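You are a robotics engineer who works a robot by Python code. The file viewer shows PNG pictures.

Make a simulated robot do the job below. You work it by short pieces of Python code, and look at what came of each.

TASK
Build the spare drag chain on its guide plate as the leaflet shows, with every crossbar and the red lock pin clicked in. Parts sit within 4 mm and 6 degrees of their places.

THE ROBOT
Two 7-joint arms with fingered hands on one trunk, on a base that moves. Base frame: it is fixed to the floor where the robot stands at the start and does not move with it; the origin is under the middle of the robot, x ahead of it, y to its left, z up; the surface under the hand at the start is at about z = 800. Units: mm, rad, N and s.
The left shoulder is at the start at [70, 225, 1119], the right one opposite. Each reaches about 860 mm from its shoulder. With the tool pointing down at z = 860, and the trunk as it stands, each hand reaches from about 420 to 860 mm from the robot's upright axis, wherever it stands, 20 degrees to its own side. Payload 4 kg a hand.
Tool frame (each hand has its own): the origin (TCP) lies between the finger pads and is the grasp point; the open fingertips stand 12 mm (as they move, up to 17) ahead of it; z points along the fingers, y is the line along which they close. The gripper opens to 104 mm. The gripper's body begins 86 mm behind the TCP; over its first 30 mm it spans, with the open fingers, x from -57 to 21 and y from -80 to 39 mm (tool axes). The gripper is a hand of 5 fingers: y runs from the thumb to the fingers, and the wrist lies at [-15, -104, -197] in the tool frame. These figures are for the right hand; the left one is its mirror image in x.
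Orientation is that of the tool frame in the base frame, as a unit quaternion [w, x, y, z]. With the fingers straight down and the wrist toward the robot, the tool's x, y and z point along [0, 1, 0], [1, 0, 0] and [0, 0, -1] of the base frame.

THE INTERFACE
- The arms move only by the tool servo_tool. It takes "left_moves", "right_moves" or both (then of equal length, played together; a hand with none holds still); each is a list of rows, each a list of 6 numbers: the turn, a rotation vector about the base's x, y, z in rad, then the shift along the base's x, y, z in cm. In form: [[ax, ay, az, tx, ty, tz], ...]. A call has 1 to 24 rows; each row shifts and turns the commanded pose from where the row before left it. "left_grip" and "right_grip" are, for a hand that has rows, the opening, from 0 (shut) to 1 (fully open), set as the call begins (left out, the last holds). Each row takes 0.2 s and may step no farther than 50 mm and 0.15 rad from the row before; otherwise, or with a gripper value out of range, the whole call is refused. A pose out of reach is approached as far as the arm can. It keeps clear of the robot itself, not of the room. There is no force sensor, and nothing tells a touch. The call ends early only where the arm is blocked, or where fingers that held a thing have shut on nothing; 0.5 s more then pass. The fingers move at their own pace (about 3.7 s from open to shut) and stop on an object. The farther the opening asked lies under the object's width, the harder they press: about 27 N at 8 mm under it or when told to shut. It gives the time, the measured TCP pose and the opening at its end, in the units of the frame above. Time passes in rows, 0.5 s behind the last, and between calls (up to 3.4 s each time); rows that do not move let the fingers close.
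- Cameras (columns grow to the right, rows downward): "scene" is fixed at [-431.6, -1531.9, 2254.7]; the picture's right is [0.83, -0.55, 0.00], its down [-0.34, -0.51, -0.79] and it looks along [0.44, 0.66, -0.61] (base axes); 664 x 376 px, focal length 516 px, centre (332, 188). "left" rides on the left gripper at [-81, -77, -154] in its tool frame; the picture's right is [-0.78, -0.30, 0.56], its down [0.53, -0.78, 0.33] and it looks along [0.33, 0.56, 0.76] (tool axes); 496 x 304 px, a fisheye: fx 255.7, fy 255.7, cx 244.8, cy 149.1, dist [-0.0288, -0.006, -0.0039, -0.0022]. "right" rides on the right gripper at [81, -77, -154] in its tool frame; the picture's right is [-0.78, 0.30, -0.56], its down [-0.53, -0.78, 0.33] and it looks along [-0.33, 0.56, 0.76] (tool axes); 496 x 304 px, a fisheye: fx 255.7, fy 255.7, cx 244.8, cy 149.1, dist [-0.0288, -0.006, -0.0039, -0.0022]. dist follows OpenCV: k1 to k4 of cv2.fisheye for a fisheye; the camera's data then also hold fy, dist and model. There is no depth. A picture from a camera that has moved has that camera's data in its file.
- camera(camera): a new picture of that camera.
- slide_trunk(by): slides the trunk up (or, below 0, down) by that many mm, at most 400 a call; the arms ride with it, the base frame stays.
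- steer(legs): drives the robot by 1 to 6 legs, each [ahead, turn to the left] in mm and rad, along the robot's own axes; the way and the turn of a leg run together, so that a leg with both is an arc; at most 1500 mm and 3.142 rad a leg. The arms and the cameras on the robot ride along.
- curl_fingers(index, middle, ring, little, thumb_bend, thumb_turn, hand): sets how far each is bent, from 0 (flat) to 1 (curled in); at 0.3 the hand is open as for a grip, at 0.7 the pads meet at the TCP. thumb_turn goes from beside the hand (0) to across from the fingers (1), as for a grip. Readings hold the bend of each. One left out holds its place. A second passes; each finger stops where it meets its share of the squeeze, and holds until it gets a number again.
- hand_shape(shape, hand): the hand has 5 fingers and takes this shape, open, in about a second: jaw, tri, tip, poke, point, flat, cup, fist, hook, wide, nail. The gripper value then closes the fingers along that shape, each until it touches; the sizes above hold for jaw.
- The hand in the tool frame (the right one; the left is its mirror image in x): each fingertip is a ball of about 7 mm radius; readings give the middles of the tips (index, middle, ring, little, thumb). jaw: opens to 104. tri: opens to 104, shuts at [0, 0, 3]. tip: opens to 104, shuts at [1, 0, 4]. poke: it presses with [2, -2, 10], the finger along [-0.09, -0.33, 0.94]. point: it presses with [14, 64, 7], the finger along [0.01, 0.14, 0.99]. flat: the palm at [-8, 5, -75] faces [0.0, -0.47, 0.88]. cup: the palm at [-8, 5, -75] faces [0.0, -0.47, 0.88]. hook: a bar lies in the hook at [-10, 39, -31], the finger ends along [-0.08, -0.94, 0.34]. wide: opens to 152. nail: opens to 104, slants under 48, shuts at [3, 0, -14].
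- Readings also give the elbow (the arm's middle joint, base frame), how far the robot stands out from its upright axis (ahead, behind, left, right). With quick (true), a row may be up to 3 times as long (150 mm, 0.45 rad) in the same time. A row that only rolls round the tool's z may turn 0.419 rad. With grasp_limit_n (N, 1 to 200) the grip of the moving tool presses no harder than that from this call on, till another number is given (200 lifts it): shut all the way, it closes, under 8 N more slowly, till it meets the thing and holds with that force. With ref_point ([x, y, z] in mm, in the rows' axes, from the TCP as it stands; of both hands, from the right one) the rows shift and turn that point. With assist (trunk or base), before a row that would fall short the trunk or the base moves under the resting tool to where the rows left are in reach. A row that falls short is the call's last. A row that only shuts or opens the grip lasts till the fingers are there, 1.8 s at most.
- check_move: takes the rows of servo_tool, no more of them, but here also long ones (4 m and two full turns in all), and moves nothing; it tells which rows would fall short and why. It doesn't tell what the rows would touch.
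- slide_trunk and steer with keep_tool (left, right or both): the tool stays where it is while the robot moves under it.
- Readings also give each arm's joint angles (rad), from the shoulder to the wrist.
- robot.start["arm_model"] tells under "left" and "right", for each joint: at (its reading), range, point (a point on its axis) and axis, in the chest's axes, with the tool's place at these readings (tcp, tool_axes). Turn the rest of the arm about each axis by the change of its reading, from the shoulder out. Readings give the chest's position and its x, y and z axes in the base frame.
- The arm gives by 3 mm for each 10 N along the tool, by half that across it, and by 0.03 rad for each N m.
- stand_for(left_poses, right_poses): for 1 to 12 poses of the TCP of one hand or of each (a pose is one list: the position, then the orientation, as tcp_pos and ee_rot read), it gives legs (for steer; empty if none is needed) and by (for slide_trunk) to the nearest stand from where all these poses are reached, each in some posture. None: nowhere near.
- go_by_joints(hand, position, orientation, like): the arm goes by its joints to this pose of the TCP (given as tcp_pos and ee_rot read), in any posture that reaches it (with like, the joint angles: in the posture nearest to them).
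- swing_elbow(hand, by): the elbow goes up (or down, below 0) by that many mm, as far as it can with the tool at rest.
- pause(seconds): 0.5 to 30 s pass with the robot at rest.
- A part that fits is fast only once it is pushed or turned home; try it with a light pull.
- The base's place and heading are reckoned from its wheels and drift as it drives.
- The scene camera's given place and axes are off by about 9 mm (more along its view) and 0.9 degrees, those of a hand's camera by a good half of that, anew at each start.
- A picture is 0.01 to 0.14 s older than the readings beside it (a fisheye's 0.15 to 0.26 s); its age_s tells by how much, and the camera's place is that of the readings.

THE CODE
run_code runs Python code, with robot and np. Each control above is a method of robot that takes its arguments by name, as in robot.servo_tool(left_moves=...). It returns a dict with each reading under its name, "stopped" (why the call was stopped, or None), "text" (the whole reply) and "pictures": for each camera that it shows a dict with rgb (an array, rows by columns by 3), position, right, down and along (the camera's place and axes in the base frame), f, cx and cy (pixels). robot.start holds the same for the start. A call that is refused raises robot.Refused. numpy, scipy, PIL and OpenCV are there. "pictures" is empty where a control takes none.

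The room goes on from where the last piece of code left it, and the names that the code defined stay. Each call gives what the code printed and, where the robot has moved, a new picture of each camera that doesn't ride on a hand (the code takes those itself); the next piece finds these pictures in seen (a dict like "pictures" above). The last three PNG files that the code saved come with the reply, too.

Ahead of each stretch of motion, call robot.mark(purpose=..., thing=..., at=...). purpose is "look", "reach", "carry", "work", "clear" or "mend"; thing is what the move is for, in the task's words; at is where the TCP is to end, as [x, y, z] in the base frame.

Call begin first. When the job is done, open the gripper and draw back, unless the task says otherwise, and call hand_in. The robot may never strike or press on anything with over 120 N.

Request:
begin()

```text
The code runs in /workdir/runs/start0.
time: 0.0
left_tcp_pos: [567.2, 48.5, 1118.5]
left_ee_rot: [0.0, 0.707, 0.707, 0.0]
left_opening: 103.3
left_shape: jaw
left_bend: [0.3, 0.3, 0.3, 0.3, 0.3, 0.97]
left_fingertips: [[-6.6, 57.5, 3.0], [10.8, 59.2, 3.7], [28.1, 60.1, -0.3], [43.1, 57.5, -18.9], [0.1, -59.9, 2.4]]
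left_joint angles: [1.513, 0.243, -0.85, 1.632, 0.843, -2.011, 0.962]
left_elbow: [394.1, 290.4, 1115.9]
right_tcp_pos: [499.6, -360.7, 1088.4]
right_ee_rot: [0.0, 0.707, 0.707, 0.001]
right_opening: 103.7
right_shape: jaw
right_bend: [0.3, 0.3, 0.3, 0.3, 0.3, 0.97]
right_fingertips: [[6.4, 58.4, 2.6], [-10.9, 59.7, 4.9], [-28.2, 59.0, 0.1], [-43.6, 57.2, -19.3], [0.7, -59.3, 2.0]]
right_joint angles: [-0.134, 2.112, 0.323, 1.939, 1.782, -0.96, 0.597]
right_elbow: [112.8, -505.6, 1289.2]
trunk travel left (down, up): [-614.0, 326.0]
robot x, y, heading: [-1.1, -1.5, 0.004]
stands out: [643.0, 270.0, 363.0, 584.0]
chest position: [-0.1, -0.1, 1119.8]
chest axes: [[1.0, 0.0, -0.0002], [0.0, 1.0, 0.0001], [0.0002, -0.0001, 1.0]]
at 0 s; pictures: scene
```

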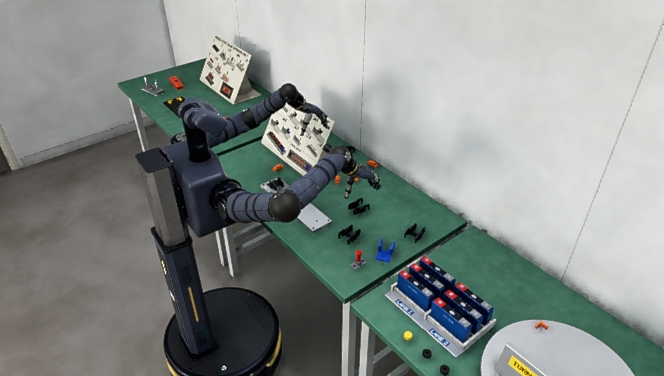

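```python
from PIL import Image
import cv2, json
def save(p,name,s=2):
    im=Image.fromarray(np.asarray(p['rgb']).astype(np.uint8)); im=im.resize((im.width*s,im.height*s),Image.LANCZOS); im.save(name)
P={}
for c in ['scene','left','right']:
    r=robot.camera(camera=c)
    P[c]=r['pictures'][c]
    print({k:v for k,v in P[c].items() if k!='rgb'})
    save(P[c],c+'.png',3)
print(robot.start.keys())
print(robot.start['arm_model'])
```

```text
{'position': array([ -431.6, -1531.9,  2254.7]), 'right': array([ 0.8329, -0.5534,  0.    ]), 'down': array([-0.3383, -0.5091, -0.7914]), 'along': array([ 0.438 ,  0.6592, -0.6112]), 'f': 516.5, 'cx': 332.0, 'cy': 188.0, 'age_s': 0.044}
{'position': array([ 490.5,  -32.2, 1270.7]), 'right': array([-0.2959, -0.7756, -0.5576]), 'down': array([-0.7777,  0.5346, -0.3308]), 'along': array([ 0.5547,  0.3357, -0.7614]), 'f': 255.7, 'cx': 244.8, 'cy': 149.1, 'fy': 255.7, 'dist': array([-0.0288, -0.006 , -0.0039, -0.0022]), 'model': 'fisheye', 'age_s': 0.163}
{'position': array([ 422.9, -278.1, 1242. ]), 'right': array([ 0.2971, -0.776 ,  0.5562]), 'down': array([-0.7772, -0.535 , -0.3313]), 'along': array([ 0.5548, -0.3338, -0.7621]), 'f': 255.7, 'cx': 244.8, 'cy': 149.1, 'fy': 255.7, 'dist': array([-0.0288, -0.006 , -0.0039, -0.0022]), 'model': 'fisheye', 'age_s': 0.229}
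dict_keys(['stopped', 'text', 'time', 'left_tcp_pos', 'left_ee_rot', 'left_opening', 'left_shape', 'left_bend', 'left_fingertips', 'left_joint angles', 'left_elbow', 'right_tcp_pos', 'right_ee_rot', 'right_opening', 'right_shape', 'right_bend', 'right_fingertips', 'right_joint angles', 'right_elbow', 'trunk travel left (down, up)', 'robot x, y, heading', 'stands out', 'chest position', 'chest axes', 'pictures', 'arm_model'])
{'left': {'at': [1.51372, 0.24278, -0.84928, 1.63241, 0.84264, -2.0101, 0.9615], 'range': [[-1.15192, 2.96706], [-0.40143, 2.56563], [-2.56563, 2.56563], [0.03491, 2.51327], [-2.86234, 2.86234], [-2.00713, 2.00713], [-3.00197, 3.00197]], 'point': [[69.8, 155.1, 0.1], [69.8, 225.1, 0.0], [165.7, 248.9, -5.4], [394.0, 289.9, -5.2], [429.2, 220.2, 59.1], [462.5, 63.8, 196.4], [495.6, 63.8, 152.5]], 'axis': [[0.0, -1.0, 0.0001], [0.0569, 0.0001, 0.9984], [-0.9691, -0.2404, 0.0553], [0.1158, -0.6413, -0.7585], [-0.1578, 0.7421, -0.6515], [-0.6548, -0.5725, -0.4934], [-0.6018, 0.0001, 0.7986]], 'slides': [False, False, False, False, False, False, False], 'tcp': [566.9, 48.7, -0.8], 'tool_axes': [[-0.0001, 1.0, -0.0002], [1.0, 0.0001, 0.0], [0.0, -0.0002, -1.0]]}, 'right': {'at': [-0.13439, 2.11167, 0.32271, 1.93836, 1.78146, -0.95958, 0.5969], 'range': [[-1.15192, 2.96706], [-0.40143, 2.56563], [-2.56563, 2.56563], [0.03491, 2.51327], [-2.86234, 2.86234], [-2.00713, 2.00713], [-3.00197, 3.00197]], 'point': [[69.8, -154.9, 0.1], [69.8, -224.9, 0.1], [76.6, -309.7, 50.6], [112.1, -504.5, 171.4], [208.3, -473.6, 176.9], [395.1, -376.6, 166.2], [428.2, -376.6, 122.3]], 'axis': [[0.0, -1.0, 0.0001], [-0.991, 0.0, 0.1339], [0.0689, -0.8572, 0.5103], [-0.2054, 0.4884, 0.8481], [0.8863, 0.4604, -0.0505], [0.4489, -0.827, 0.3384], [0.6019, 0.0, -0.7985]], 'slides':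 [False, False, False, False, False, False, False], 'tcp': [499.6, -361.6, -31.0], 'tool_axes': [[-0.0002, 1.0, -0.0002], [1.0, 0.0002, 0.0002], [0.0002, -0.0002, -1.0]]}}
at 0 s; pictures: scene.png, left.png, right.png
```

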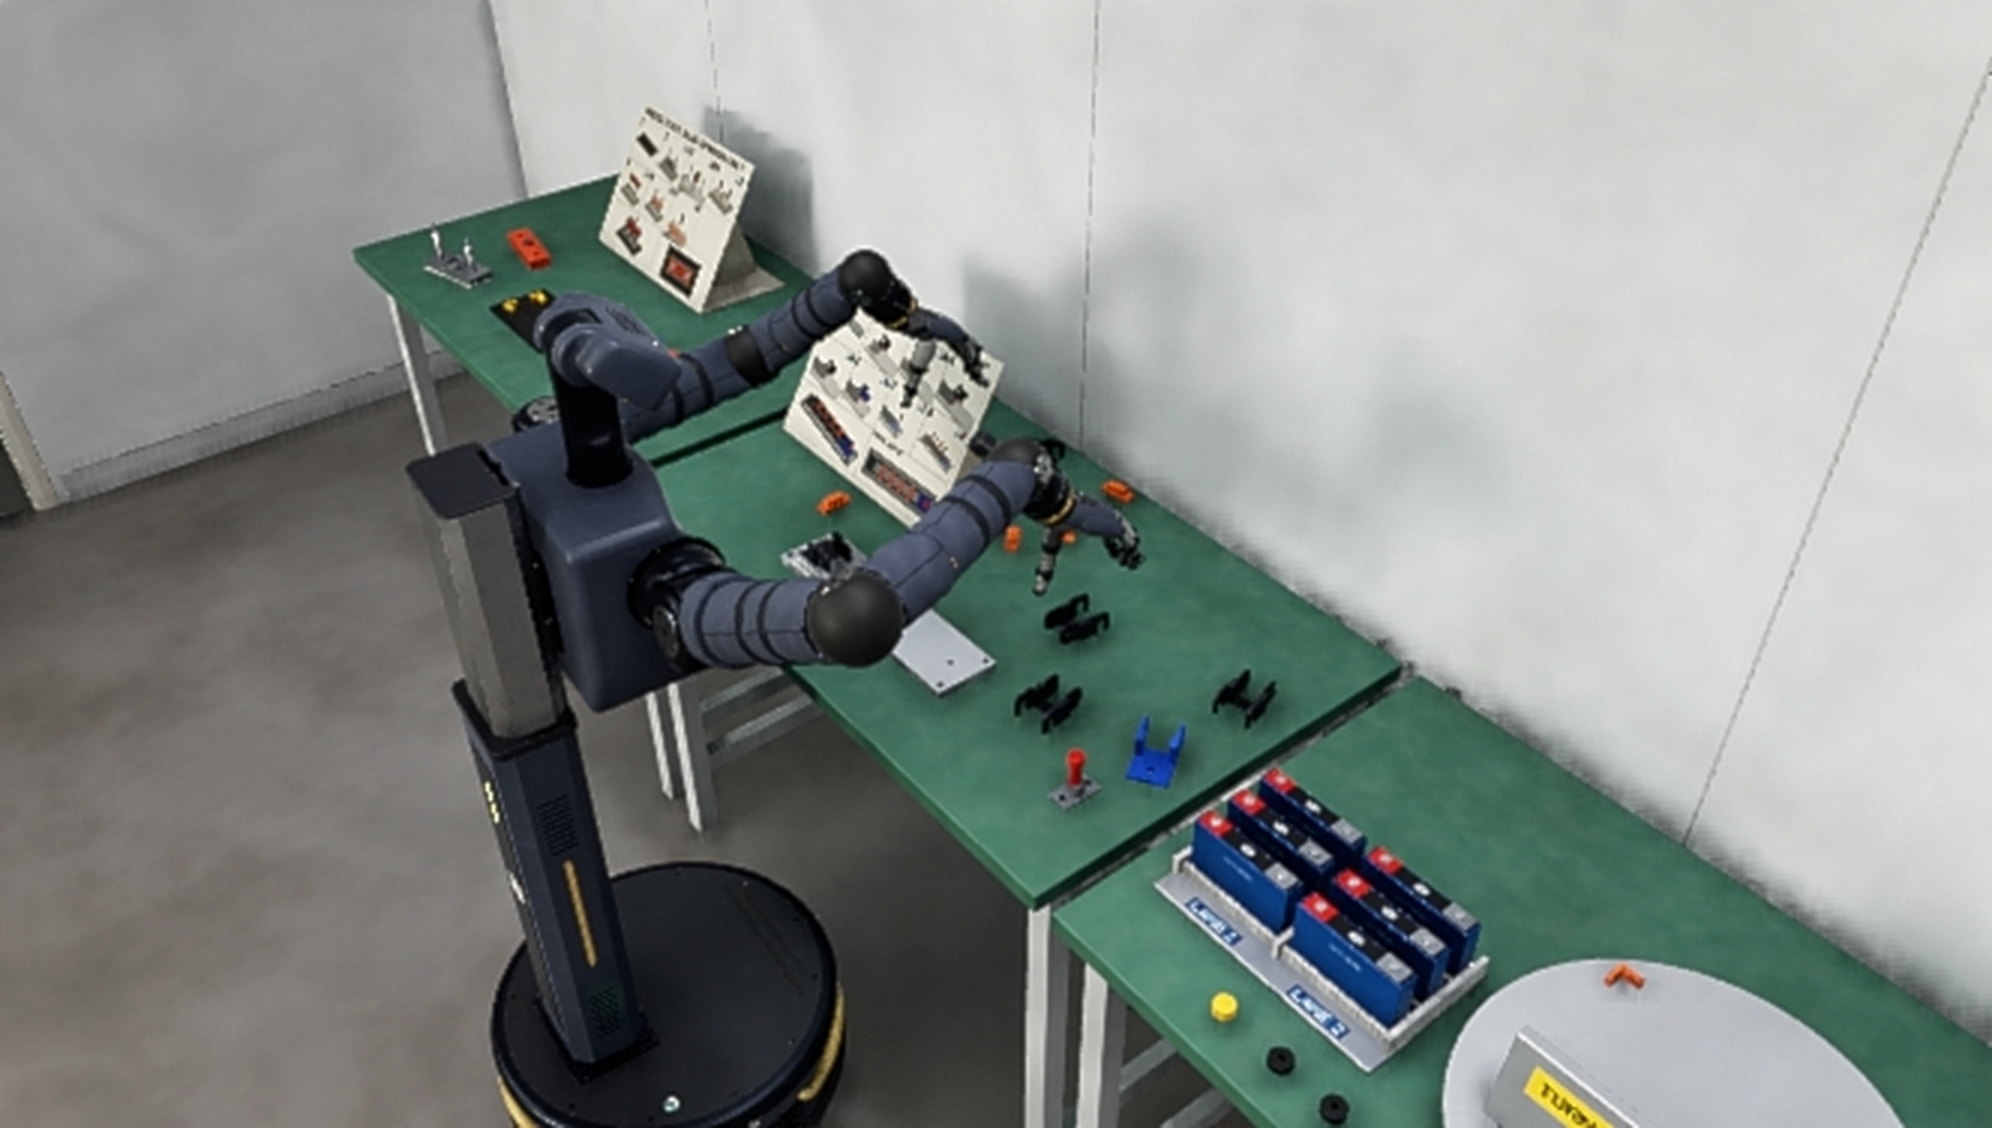

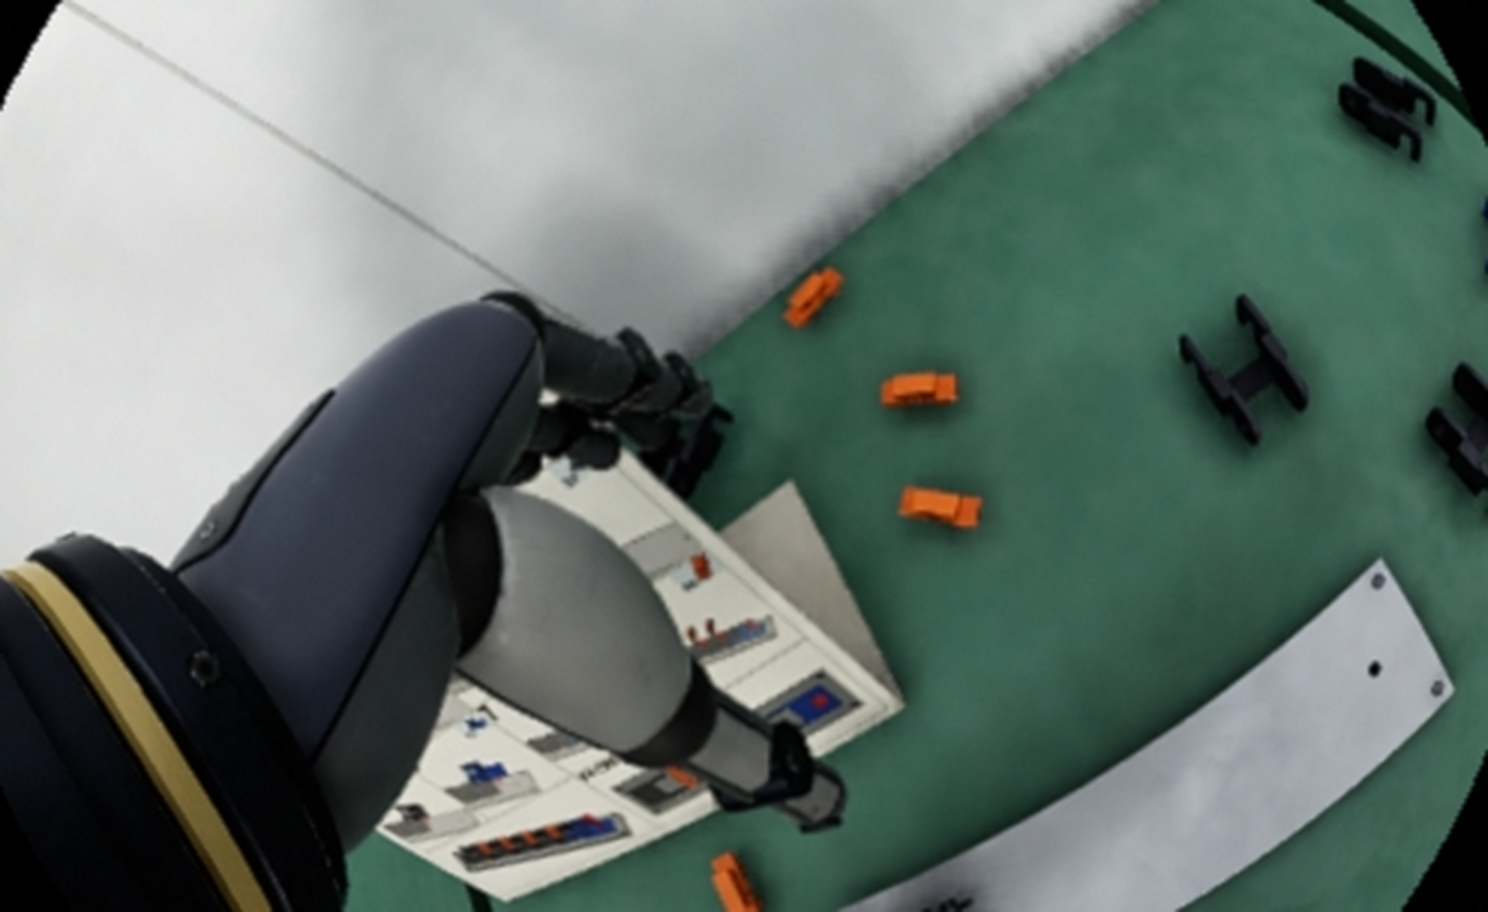

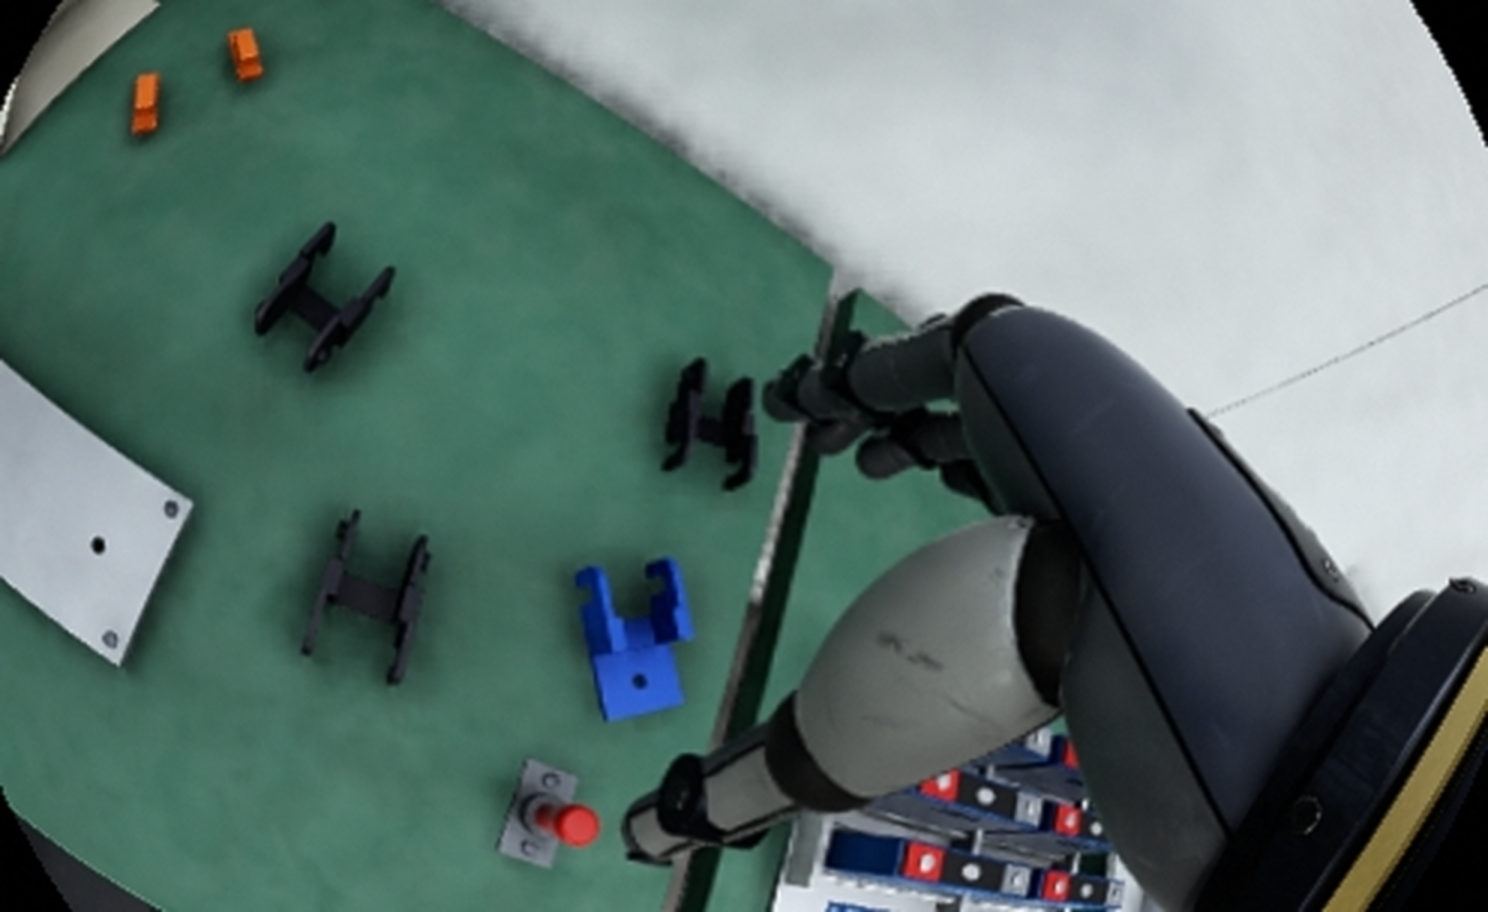

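```python
from scipy.spatial.transform import Rotation as Rot
from PIL import ImageDraw
np.set_printoptions(precision=3,suppress=True,linewidth=160)
def camR(p): return np.array([p['right'],p['down'],p['along']],float)
def proj(p,X):
    X=np.asarray(X,float); c=(X-np.asarray(p['position']))@camR(p).T
    if 'dist' in p and p.get('model')=='fisheye':
        r=np.hypot(c[...,0],c[...,1]); th=np.arctan2(r,c[...,2]); k=p['dist']
        td=th*(1+k[0]*th**2+k[1]*th**4+k[2]*th**6+k[3]*th**8)
        td=np.where(th>1.35,10,td)
        s=td/np.maximum(r,1e-9)
        return np.stack([p['cx']+p['f']*c[...,0]*s,p['cy']+p['fy']*c[...,1]*s],-1)
    return np.stack([p['cx']+p['f']*c[...,0]/c[...,2],p['cy']+p['f']*c[...,1]/c[...,2]],-1)
def ray(p,u,v):
    x=(u-p['cx'])/p['f']; y=(v-p['cy'])/p['f']
    if p.get('model')=='fisheye':
        td=np.hypot(x,y); th=td; k=p['dist']
        for i in range(20): th=td/(1+k[0]*th**2+k[1]*th**4+k[2]*th**6+k[3]*th**8)
        d=np.array([x/max(td,1e-9)*np.sin(th),y/max(td,1e-9)*np.sin(th),np.cos(th)])
    else: d=np.array([x,y,1.]); d/=np.linalg.norm(d)
    return d@camR(p)
def onz(p,u,v,z=800,s=1):
    d=ray(p,u/s,v/s); o=np.asarray(p['position']); return o+d*(z-o[2])/d[2]
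def tri(obs):
    A=np.zeros((3,3));b=np.zeros(3)
    for p,u,v in obs:
        d=ray(p,u,v);M=np.eye(3)-np.outer(d,d);A+=M;b+=M@np.asarray(p['position'])
    X=np.linalg.solve(A,b)
    return X,[proj(p,X)-[u,v] for p,u,v in obs]
def sample(p,X):
    uv=proj(p,X)-0.5
    return cv2.remap(np.asarray(p['rgb']).astype(np.uint8),uv[...,0].astype(np.float32),uv[...,1].astype(np.float32),cv2.INTER_CUBIC)
def top(p,x0,x1,y0,y1,z=800,s=2,name=None,grid=50,gamma=1):
    xs=x1-(np.arange(int((x1-x0)*s))+.5)/s; ys=y1-(np.arange(int((y1-y0)*s))+.5)/s
    X=np.stack(np.broadcast_arrays(xs[:,None],ys[None,:],z),-1)
    a=sample(p,X)
    if gamma!=1: a=(255*(a/255.)**gamma).astype(np.uint8)
    im=Image.fromarray(a); d=ImageDraw.Draw(im,'RGBA')
    if grid:
        for x in np.arange(np.ceil(x0/grid)*grid,x1,grid):
            d.line([(0,(x1-x)*s),(im.width,(x1-x)*s)],fill=(255,255,0,60)); d.text((2,(x1-x)*s),'%d'%x,fill=(255,255,0,255))
        for y in np.arange(np.ceil(y0/grid)*grid,y1,grid):
            d.line([((y1-y)*s,0),((y1-y)*s,im.height)],fill=(255,255,0,60)); d.text(((y1-y)*s+2,2),'%d'%y,fill=(255,255,0,255))
    if name: im.save(name)
    return im
top(P['scene'],250,1000,-650,500,s=1.3,name='a.png')
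top(P['left'],250,1000,-650,500,s=1.3,name='b.png')
top(P['right'],250,1000,-650,500,s=1.3,name='c.png')
```

```text
at 0 s; pictures: a.png, b.png, c.png
```

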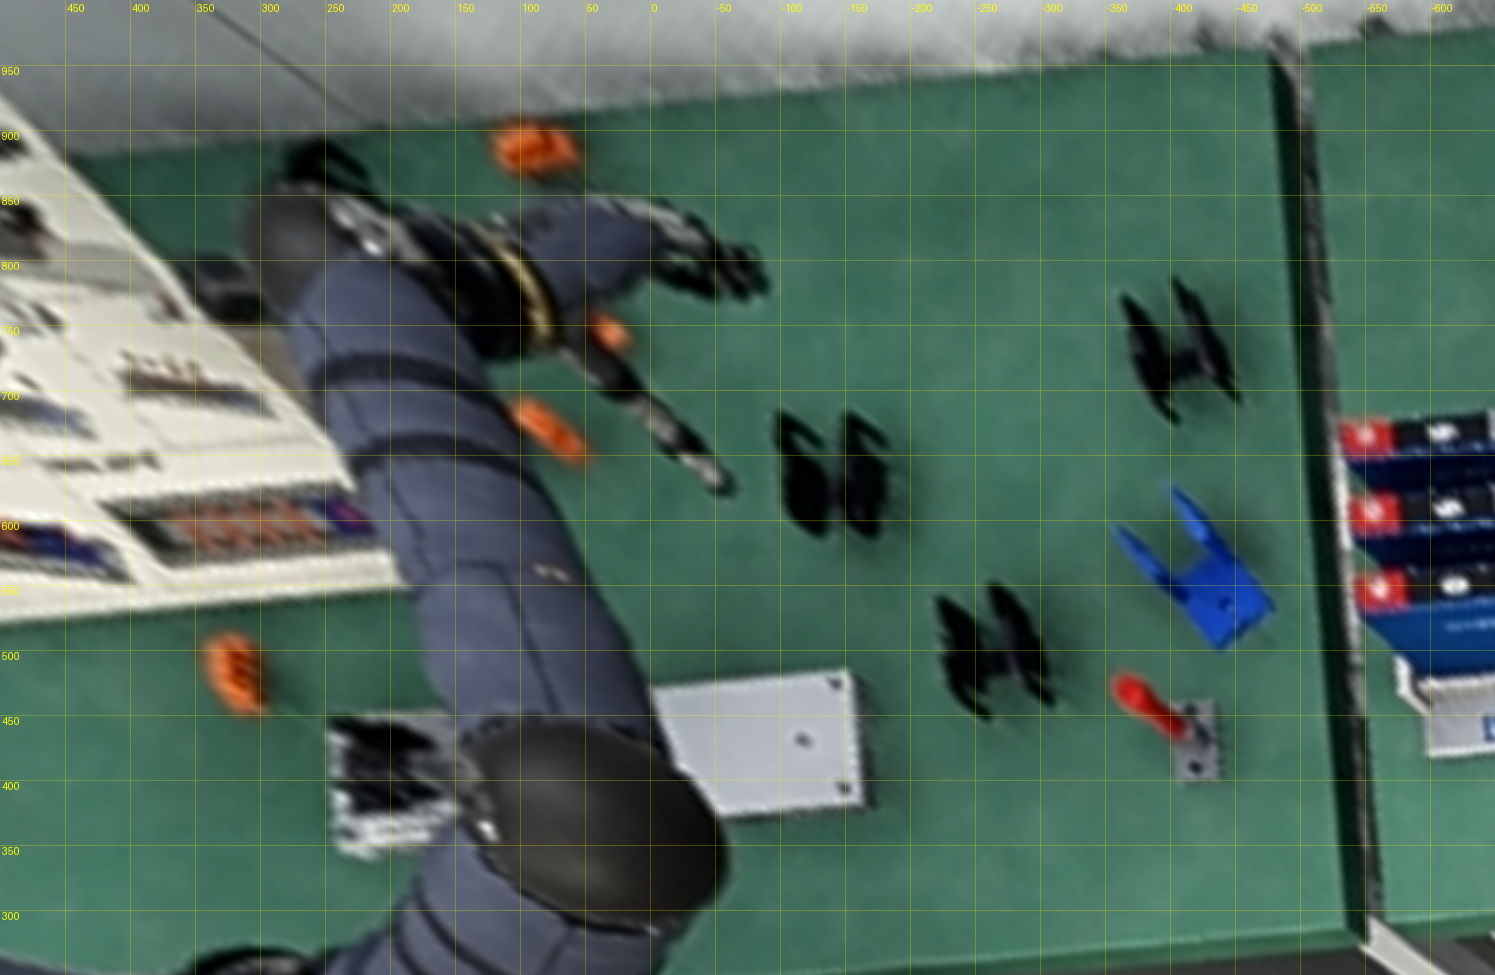

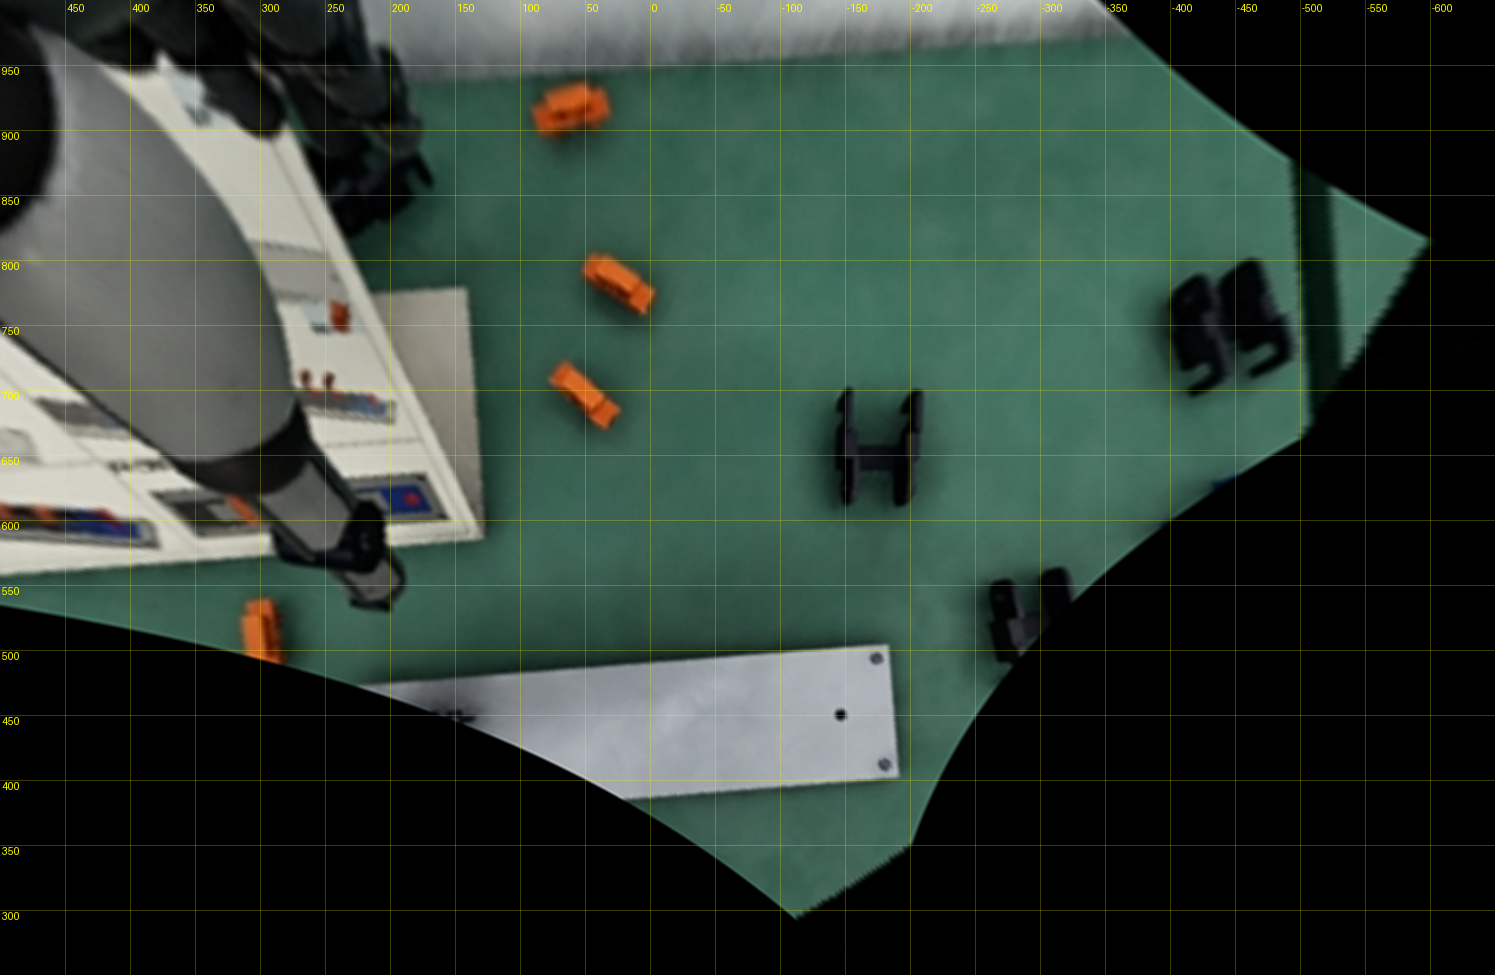

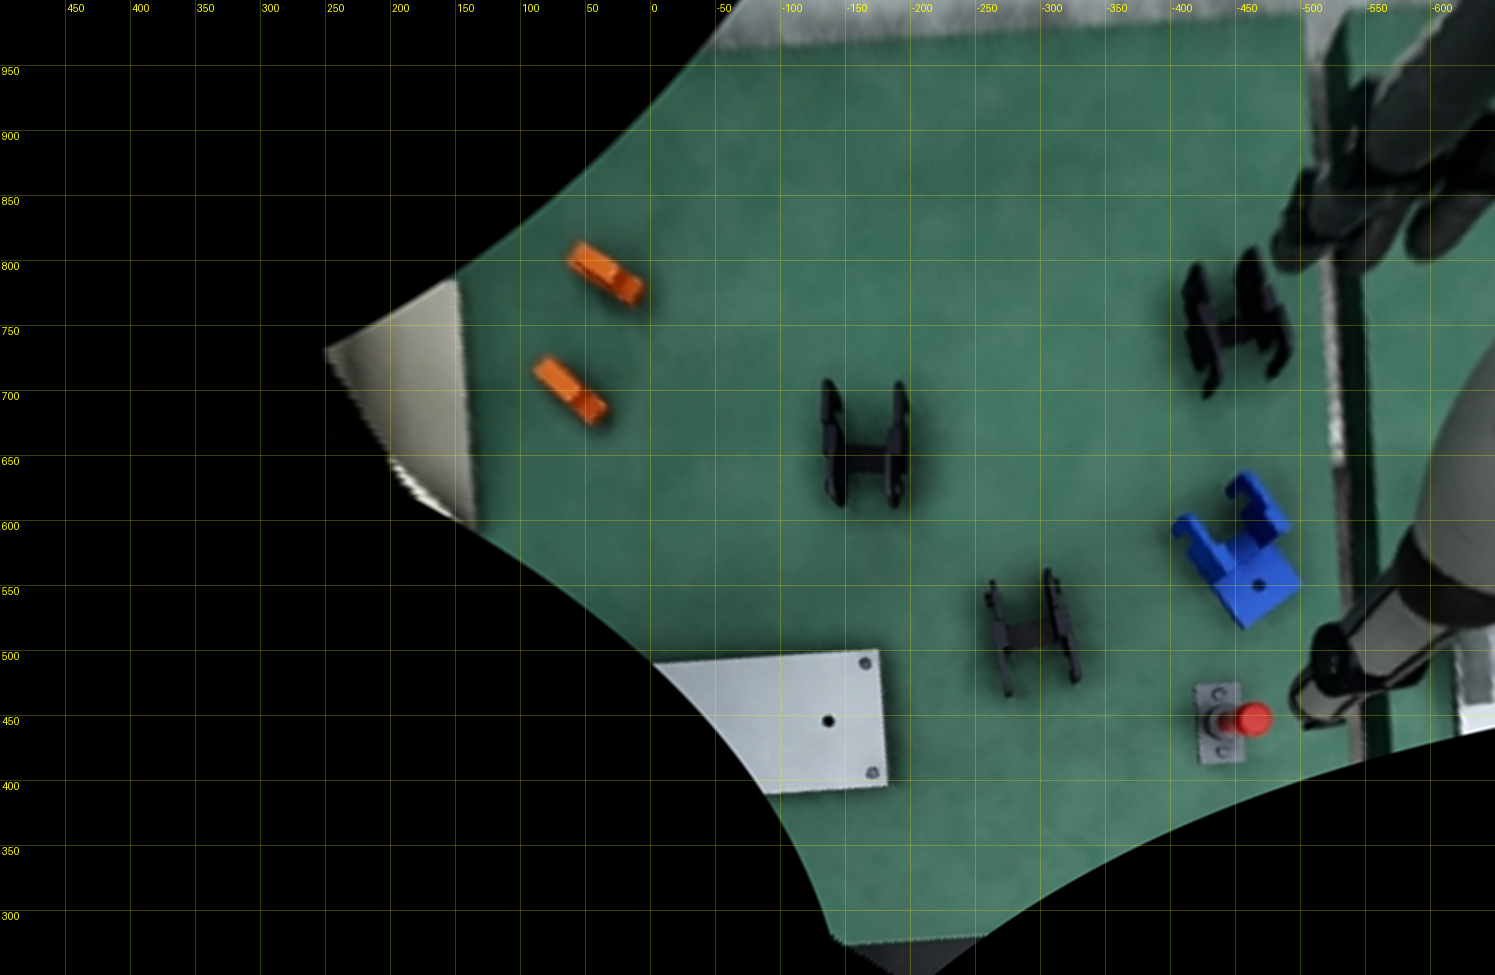

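```python
from scipy.optimize import least_squares
# table height check by the two hand cameras
for nm,l,r_ in [('hole',(1374,668),(98,545)),('c1',(1381,558),(193,502)),('c2',(1455,689),(120,666)),('foot',(793,481),(158,5))]:
    print(nm,tri([(P['left'],l[0]/3,l[1]/3),(P['right'],r_[0]/3,r_[1]/3)]))
BR=onz(P['left'],903,706,800,3);BL=onz(P['left'],505,901,800,3);print(BR,BL)
# rough scene correction
pts=[(onz(P['right'],98,545,806,3),(949,661)),(onz(P['right'],193,502,806,3),(996,661)),(onz(P['right'],120,666,806,3),(941,694)),(BL,(783,429)),(onz(P['right'],834,265,800,3),(1400,667)),(onz(P['right'],640,681,805,3),(1151,769))]
def adj(p,rv,dt=np.zeros(3)):
    q=dict(p);R=Rot.from_rotvec(rv).as_matrix()
    for k in('right','down','along'):q[k]=R@p[k]
    q['position']=p['position']+dt
    return q
f=lambda rv:np.concatenate([proj(adj(P['scene'],rv),X)-np.array(uv)/3 for X,uv in pts])
s=least_squares(f,np.zeros(3));print(s.x,s.fun);SRV=s.x;S=adj(P['scene'],SRV)
e=(BL-BR)/np.linalg.norm(BL-BR)
def onplane(p,u,v,X0,n,s=1):
    d=ray(p,u/s,v/s);o=p['position'];return o+d*((X0-o)@n)/(d@n)
print(onplane(S,1003,363,BR,e,3),onplane(P['left'],625,445,BR,e,3))
AM=robot.start['arm_model']
def fk(h,q,all=False):
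    m=AM[h];R=np.eye(3);t=np.zeros(3);ps=[]
    for i in range(7):
        p=np.array(m['point'][i]);ps.append(R@p+t)
        Ri=Rot.from_rotvec(np.array(m['axis'][i])*(q[i]-m['at'][i])).as_matrix()
        t=R@(p-Ri@p)+t;R=R@Ri
    out=(R@np.array(m['tcp'])+t,R@np.array(m['tool_axes']).T)
    return out+(ps,) if all else out
print(fk('left',robot.start['left_joint angles']))
```

```text
hole (array([ 448.427, -142.359,  813.979]), [array([0.469, 2.137]), array([ 1.494, -1.617])])
c1 (array([ 501.145, -178.567,  813.08 ]), [array([0.322, 1.397]), array([ 1.061, -1.039])])
c2 (array([ 401.125, -187.045,  812.618]), [array([0.458, 2.209]), array([ 1.512, -1.826])])
foot (array([768.765, 134.789, 814.887]), [array([-0.181, -0.416]), array([-0.236,  0.285])])
[586.737 129.055 800.   ] [554.477 555.782 800.   ]
[-0.002 -0.003 -0.014] [-0.688  0.848 -0.667  0.875 -1.84   0.269 -0.218 -1.812  3.441 -1.313 -0.231  1.065]
[ 731.326  139.985 1064.759] [ 721.189  139.219 1008.952]
(array([566.861,  48.953,  -1.488]), array([[-0.001,  1.   , -0.002],
       [ 1.   ,  0.001,  0.001],
       [ 0.001, -0.002, -1.   ]]))
at 0 s; pictures: none, as the robot has not moved
```

```python
ST=dict(robot.start)
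def upd(r):
    for k,v in r.items():
        if k!='pictures': ST[k]=v
    return r
def q2R(q): return Rot.from_quat([q[1],q[2],q[3],q[0]]).as_matrix()
def R2q(R): q=Rot.from_matrix(R).as_quat(); return [float(q[3]),float(q[0]),float(q[1]),float(q[2])]
def meas(h): return np.array(ST[h+'_tcp_pos'],float),q2R(ST[h+'_ee_rot'])
CMD={h:meas(h) for h in('left','right')}
R0=np.array([[0,1,0],[1,0,0],[0,0,-1.]])
def rot(ax,deg):
    if isinstance(ax,str): ax={'x':[1,0,0],'y':[0,1,0],'z':[0,0,1]}[ax]
    ax=np.array(ax,float);return Rot.from_rotvec(ax/np.linalg.norm(ax)*np.radians(deg)).as_matrix()
def rows_to(start,wps,step=45,astep=0.14):
    p,R=start;rows=[]
    for w in wps:
        p1=np.array(w[0],float);R1=w[1] if w[1] is not None else R
        st=w[2] if len(w)>2 else step; as_=w[3] if len(w)>3 else astep
        rv=Rot.from_matrix(R1@R.T).as_rotvec()
        n=max(1,int(np.ceil(np.linalg.norm(p1-p)/st-1e-6)),int(np.ceil(np.linalg.norm(rv)/as_-1e-6)))
        rows+=[[float(x) for x in np.r_[rv/n,(p1-p)/n/10]]]*n
        p,R=p1,R1
    return rows,(p,R)
CAMT={}
for h in('left','right'):
    p,R=meas(h);CAMT[h]=(R.T@(P[h]['position']-p),camR(P[h])@R)
print(CAMT)
def vcam(h,p,R):
    q=dict(P[h]);t,M=CAMT[h];M=M@R.T;q['position']=np.array(p)+R@t;q['right'],q['down'],q['along']=M;return q
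up=np.array([145,11,262.]);LC=[BR,BL,BL+up,BR+up]
def preview(h,p,R,polys,name):
    q=vcam(h,p,R);im=Image.fromarray(np.asarray(P[h]['rgb']).astype(np.uint8)).resize((992,608));d=ImageDraw.Draw(im)
    for pl in polys:
        pl=[np.array(a,float) for a in pl]
        for a,b in zip(pl,pl[1:]+pl[:1]):
            uv=proj(q,a+(b-a)*np.linspace(0,1,15)[:,None])*2;d.line([tuple(x) for x in uv],fill=(255,0,0),width=2)
    im.save(name);print(q['position'])
for i,(cam,R) in enumerate([((400,330,1080),rot('y',-40)@R0),((400,330,1080),rot('z',15)@rot('y',-38)@R0),((400,330,1080),rot('z',5)@rot('y',-35)@rot('z',20)@R0)]):
    p=np.array(cam)-R@CAMT['left'][0];print(p)
    preview('left',p,R,[LC],'abc'[i]+'.png')
    print(robot.check_move(left_moves=rows_to(CMD['left'],[(p,R)])[0])['text'])
```

```text
{'left': (array([ -80.7,  -76.7, -152.2]), array([[-0.776, -0.296,  0.558],
       [ 0.535, -0.778,  0.331],
       [ 0.336,  0.555,  0.761]])), 'right': (array([  82.817,  -76.483, -153.591]), array([[-0.775,  0.298, -0.557],
       [-0.535, -0.778,  0.329],
       [-0.335,  0.554,  0.762]]))}
[ 556.588  410.7   1012.71 ]
[ 400.  330. 1080.]
every row is in reach
left fingertips at the last pose, as now bent (base frame): [[603.0, 404.0, 1047.0], [604.0, 421.0, 1047.0], [602.0, 438.0, 1051.0], [588.0, 453.0, 1063.0], [512.0, 410.0, 973.0]]
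[ 528.005  447.846 1007.286]
[ 400.  330. 1080.]
every row is in reach
left fingertips at the last pose, as now bent (base frame): [[576.0, 454.0, 1041.0], [573.0, 471.0, 1040.0], [567.0, 487.0, 1044.0], [549.0, 498.0, 1057.0], [484.0, 436.0, 969.0]]
[514.362 442.461 980.834]
[ 400.  330. 1080.]
every row is in reach
left fingertips at the last pose, as now bent (base frame): [[561.0, 461.0, 1010.0], [556.0, 477.0, 1007.0], [548.0, 493.0, 1007.0], [530.0, 504.0, 1018.0], [472.0, 419.0, 947.0]]
at 0 s; pictures: scene, a.png, b.png, c.png
```

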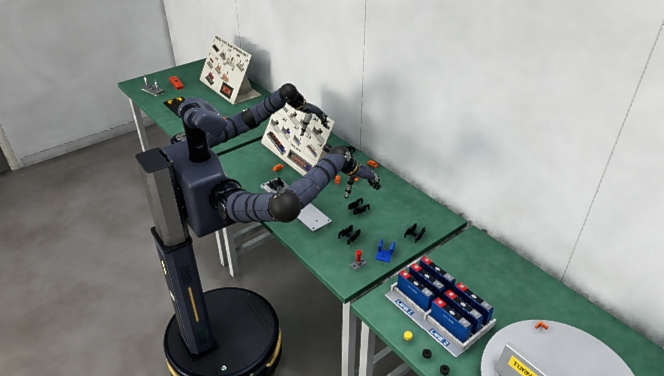

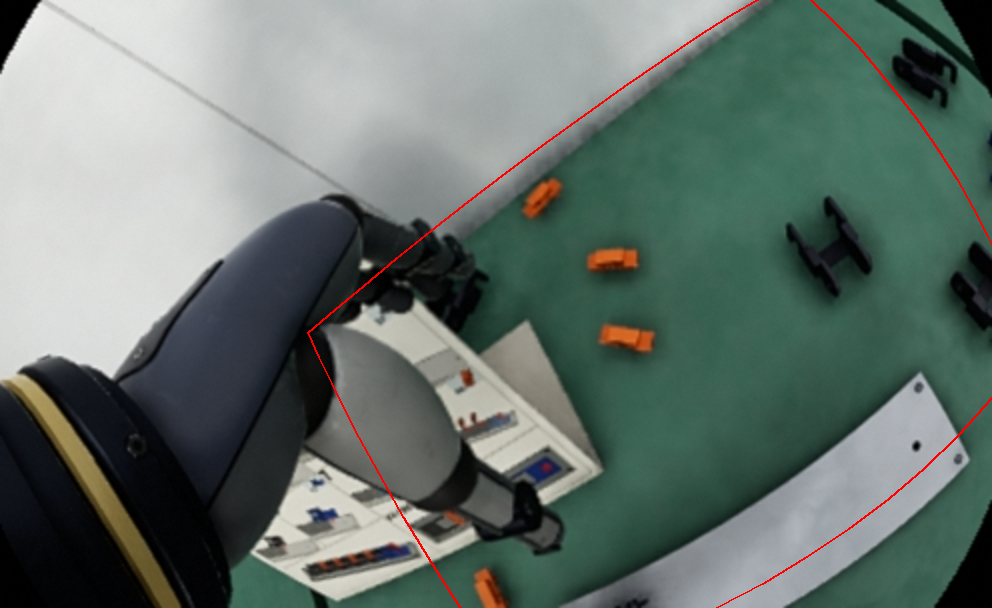

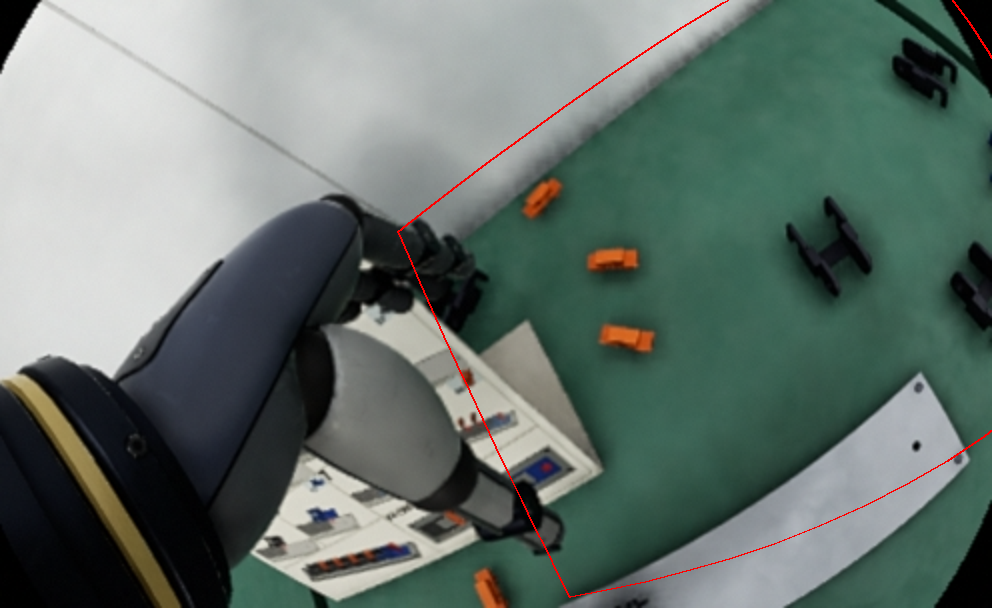

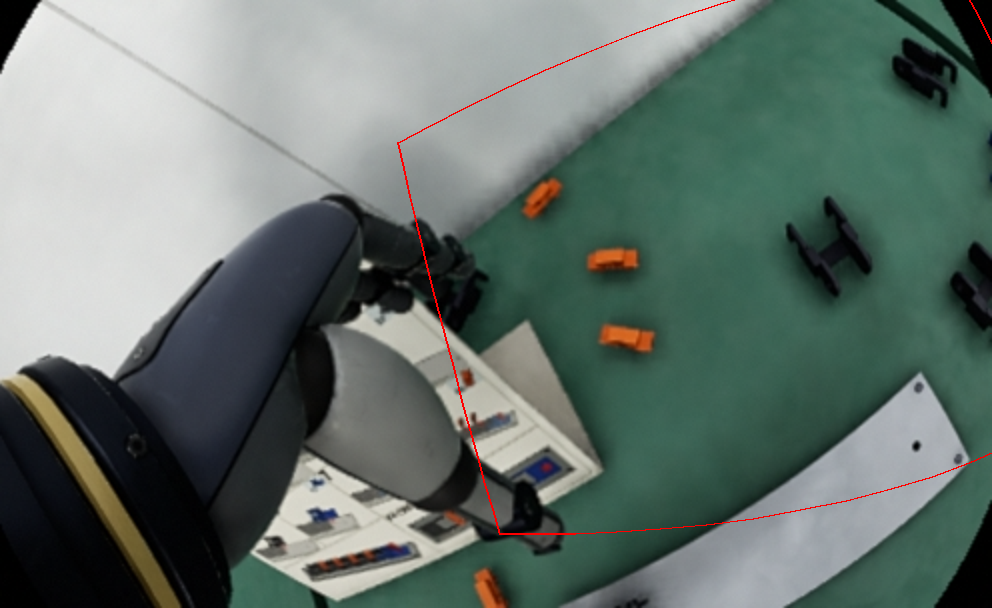

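```python
PICS={}
def shot(h,name=None,n=1):
    r=robot.camera(camera=h);p=dict(r['pictures'][h])
    if h+'_tcp_pos' in r: upd(r)
    if n>1:
        acc=np.asarray(p['rgb']).astype(float)
        for i in range(n-1): acc+=np.asarray(robot.camera(camera=h)['pictures'][h]['rgb'])
        p['rgb']=np.round(acc/n).astype(np.uint8)
    if h!='scene': p['tcp']=meas(h);p['cmd']=CMD[h];p['hand']=h;p['tips']=np.array(ST[h+'_fingertips'])
    if name: PICS[name]=p
    return p
def rep(h):
    p,R=meas(h);print(h,'tcp',p,'err',p-CMD[h][0],'rot err deg',np.degrees(Rot.from_matrix(R@CMD[h][1].T).as_rotvec()),'open',ST[h+'_opening'],'q',ST[h+'_joint angles'],'t',ST['time'])
def go(h,wps,grip=None,step=45,astep=0.14,hold=0,quiet=False,**kw):
    rows,end=rows_to(CMD[h],wps,step,astep);rows+=[[0]*6]*hold
    for i in range(0,len(rows),24):
        a={h+'_moves':rows[i:i+24]}
        if grip is not None and i==0:a[h+'_grip']=float(grip)
        r=upd(robot.servo_tool(**a,**kw))
        if r['stopped']:
            print('STOPPED',r['stopped']);CMD[h]=meas(h);rep(h);return r
    CMD[h]=end
    if not quiet:rep(h)
    return r
def chk(h,wps,start=None):
    rows,_=rows_to(start or CMD[h],wps,1000,3)
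    t=robot.check_move(**{h+'_moves':rows})['text'];print(t)
Rr=rot('z',5)@rot('y',-37)@rot('z',22)@R0;pr=np.array([400,335,1080])-Rr@CAMT['left'][0]
w1=((505,330,1060),rot('z',12)@rot('y',-6)@R0)
chk('left',[w1,(pr,Rr)])
robot.mark(purpose='look',thing='leaflet',at=[float(x) for x in pr])
r=go('left',[w1]);print(r['text'])
save(shot('left','L1',4),'a.png',3)
r=go('left',[(pr,Rr)])
save(shot('left','L2',6),'b.png',3)
```

```text
every row is in reach
left fingertips at the last pose, as now bent (base frame): [[560.0, 469.0, 1014.0], [554.0, 485.0, 1010.0], [546.0, 500.0, 1010.0], [527.0, 512.0, 1020.0], [474.0, 423.0, 948.0]]
left tcp [ 505.   330.7 1060.9] err [0.  0.7 0.9] rot err deg [ 0.112 -0.104  0.04 ] open 103.3 q [1.482, 1.246, -1.028, 2.128, 1.134, -1.588, 0.983] t 2.5
time: 2.5
left_tcp_pos: [505.0, 330.7, 1060.9]
left_ee_rot: [0.033, 0.628, 0.776, 0.042]
left_opening: 103.3
left_shape: jaw
left_bend: [0.3, 0.3, 0.3, 0.3, 0.3, 0.97]
left_fingertips: [[-6.6, 57.5, 3.0], [10.8, 59.2, 3.7], [28.1, 60.1, -0.3], [43.1, 57.5, -18.9], [0.1, -59.9, 2.4]]
left_joint angles: [1.482, 1.246, -1.028, 2.128, 1.134, -1.588, 0.983]
left_elbow: [192.9, 532.9, 1118.4]
right_tcp_pos: [499.9, -360.9, 1088.0]
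right_ee_rot: [0.0, 0.707, 0.707, 0.001]
right_opening: 103.7
right_shape: jaw
right_bend: [0.3, 0.3, 0.3, 0.3, 0.3, 0.97]
right_fingertips: [[6.4, 58.4, 2.6], [-10.9, 59.7, 4.9], [-28.2, 59.0, 0.1], [-43.6, 57.2, -19.3], [0.7, -59.3, 2.0]]
right_joint angles: [-0.136, 2.112, 0.321, 1.939, 1.78, -0.958, 0.597]
right_elbow: [112.1, -505.3, 1290.9]
left joints allow a turn about the tool's z of: [3.665, -2.269]
trunk travel left (down, up): [-614.0, 326.0]
robot x, y, heading: [-1.1, -1.5, 0.004]
stands out: [576.0, 270.0, 606.0, 585.0]
chest position: [0.1, -0.2, 1120.2]
chest axes: [[1.0, 0.0, -0.0004], [0.0, 1.0, 0.0003], [0.0004, -0.0003, 1.0]]
left tcp [512.9 452.4 981.8] err [-1.85   3.409 -1.252] rot err deg [-0.088  0.05   0.05 ] open 103.3 q [1.107, 1.71, -1.299, 2.264, 0.175, -0.874, 1.798] t 4.0
at 4 s; pictures: scene, a.png, b.png
```

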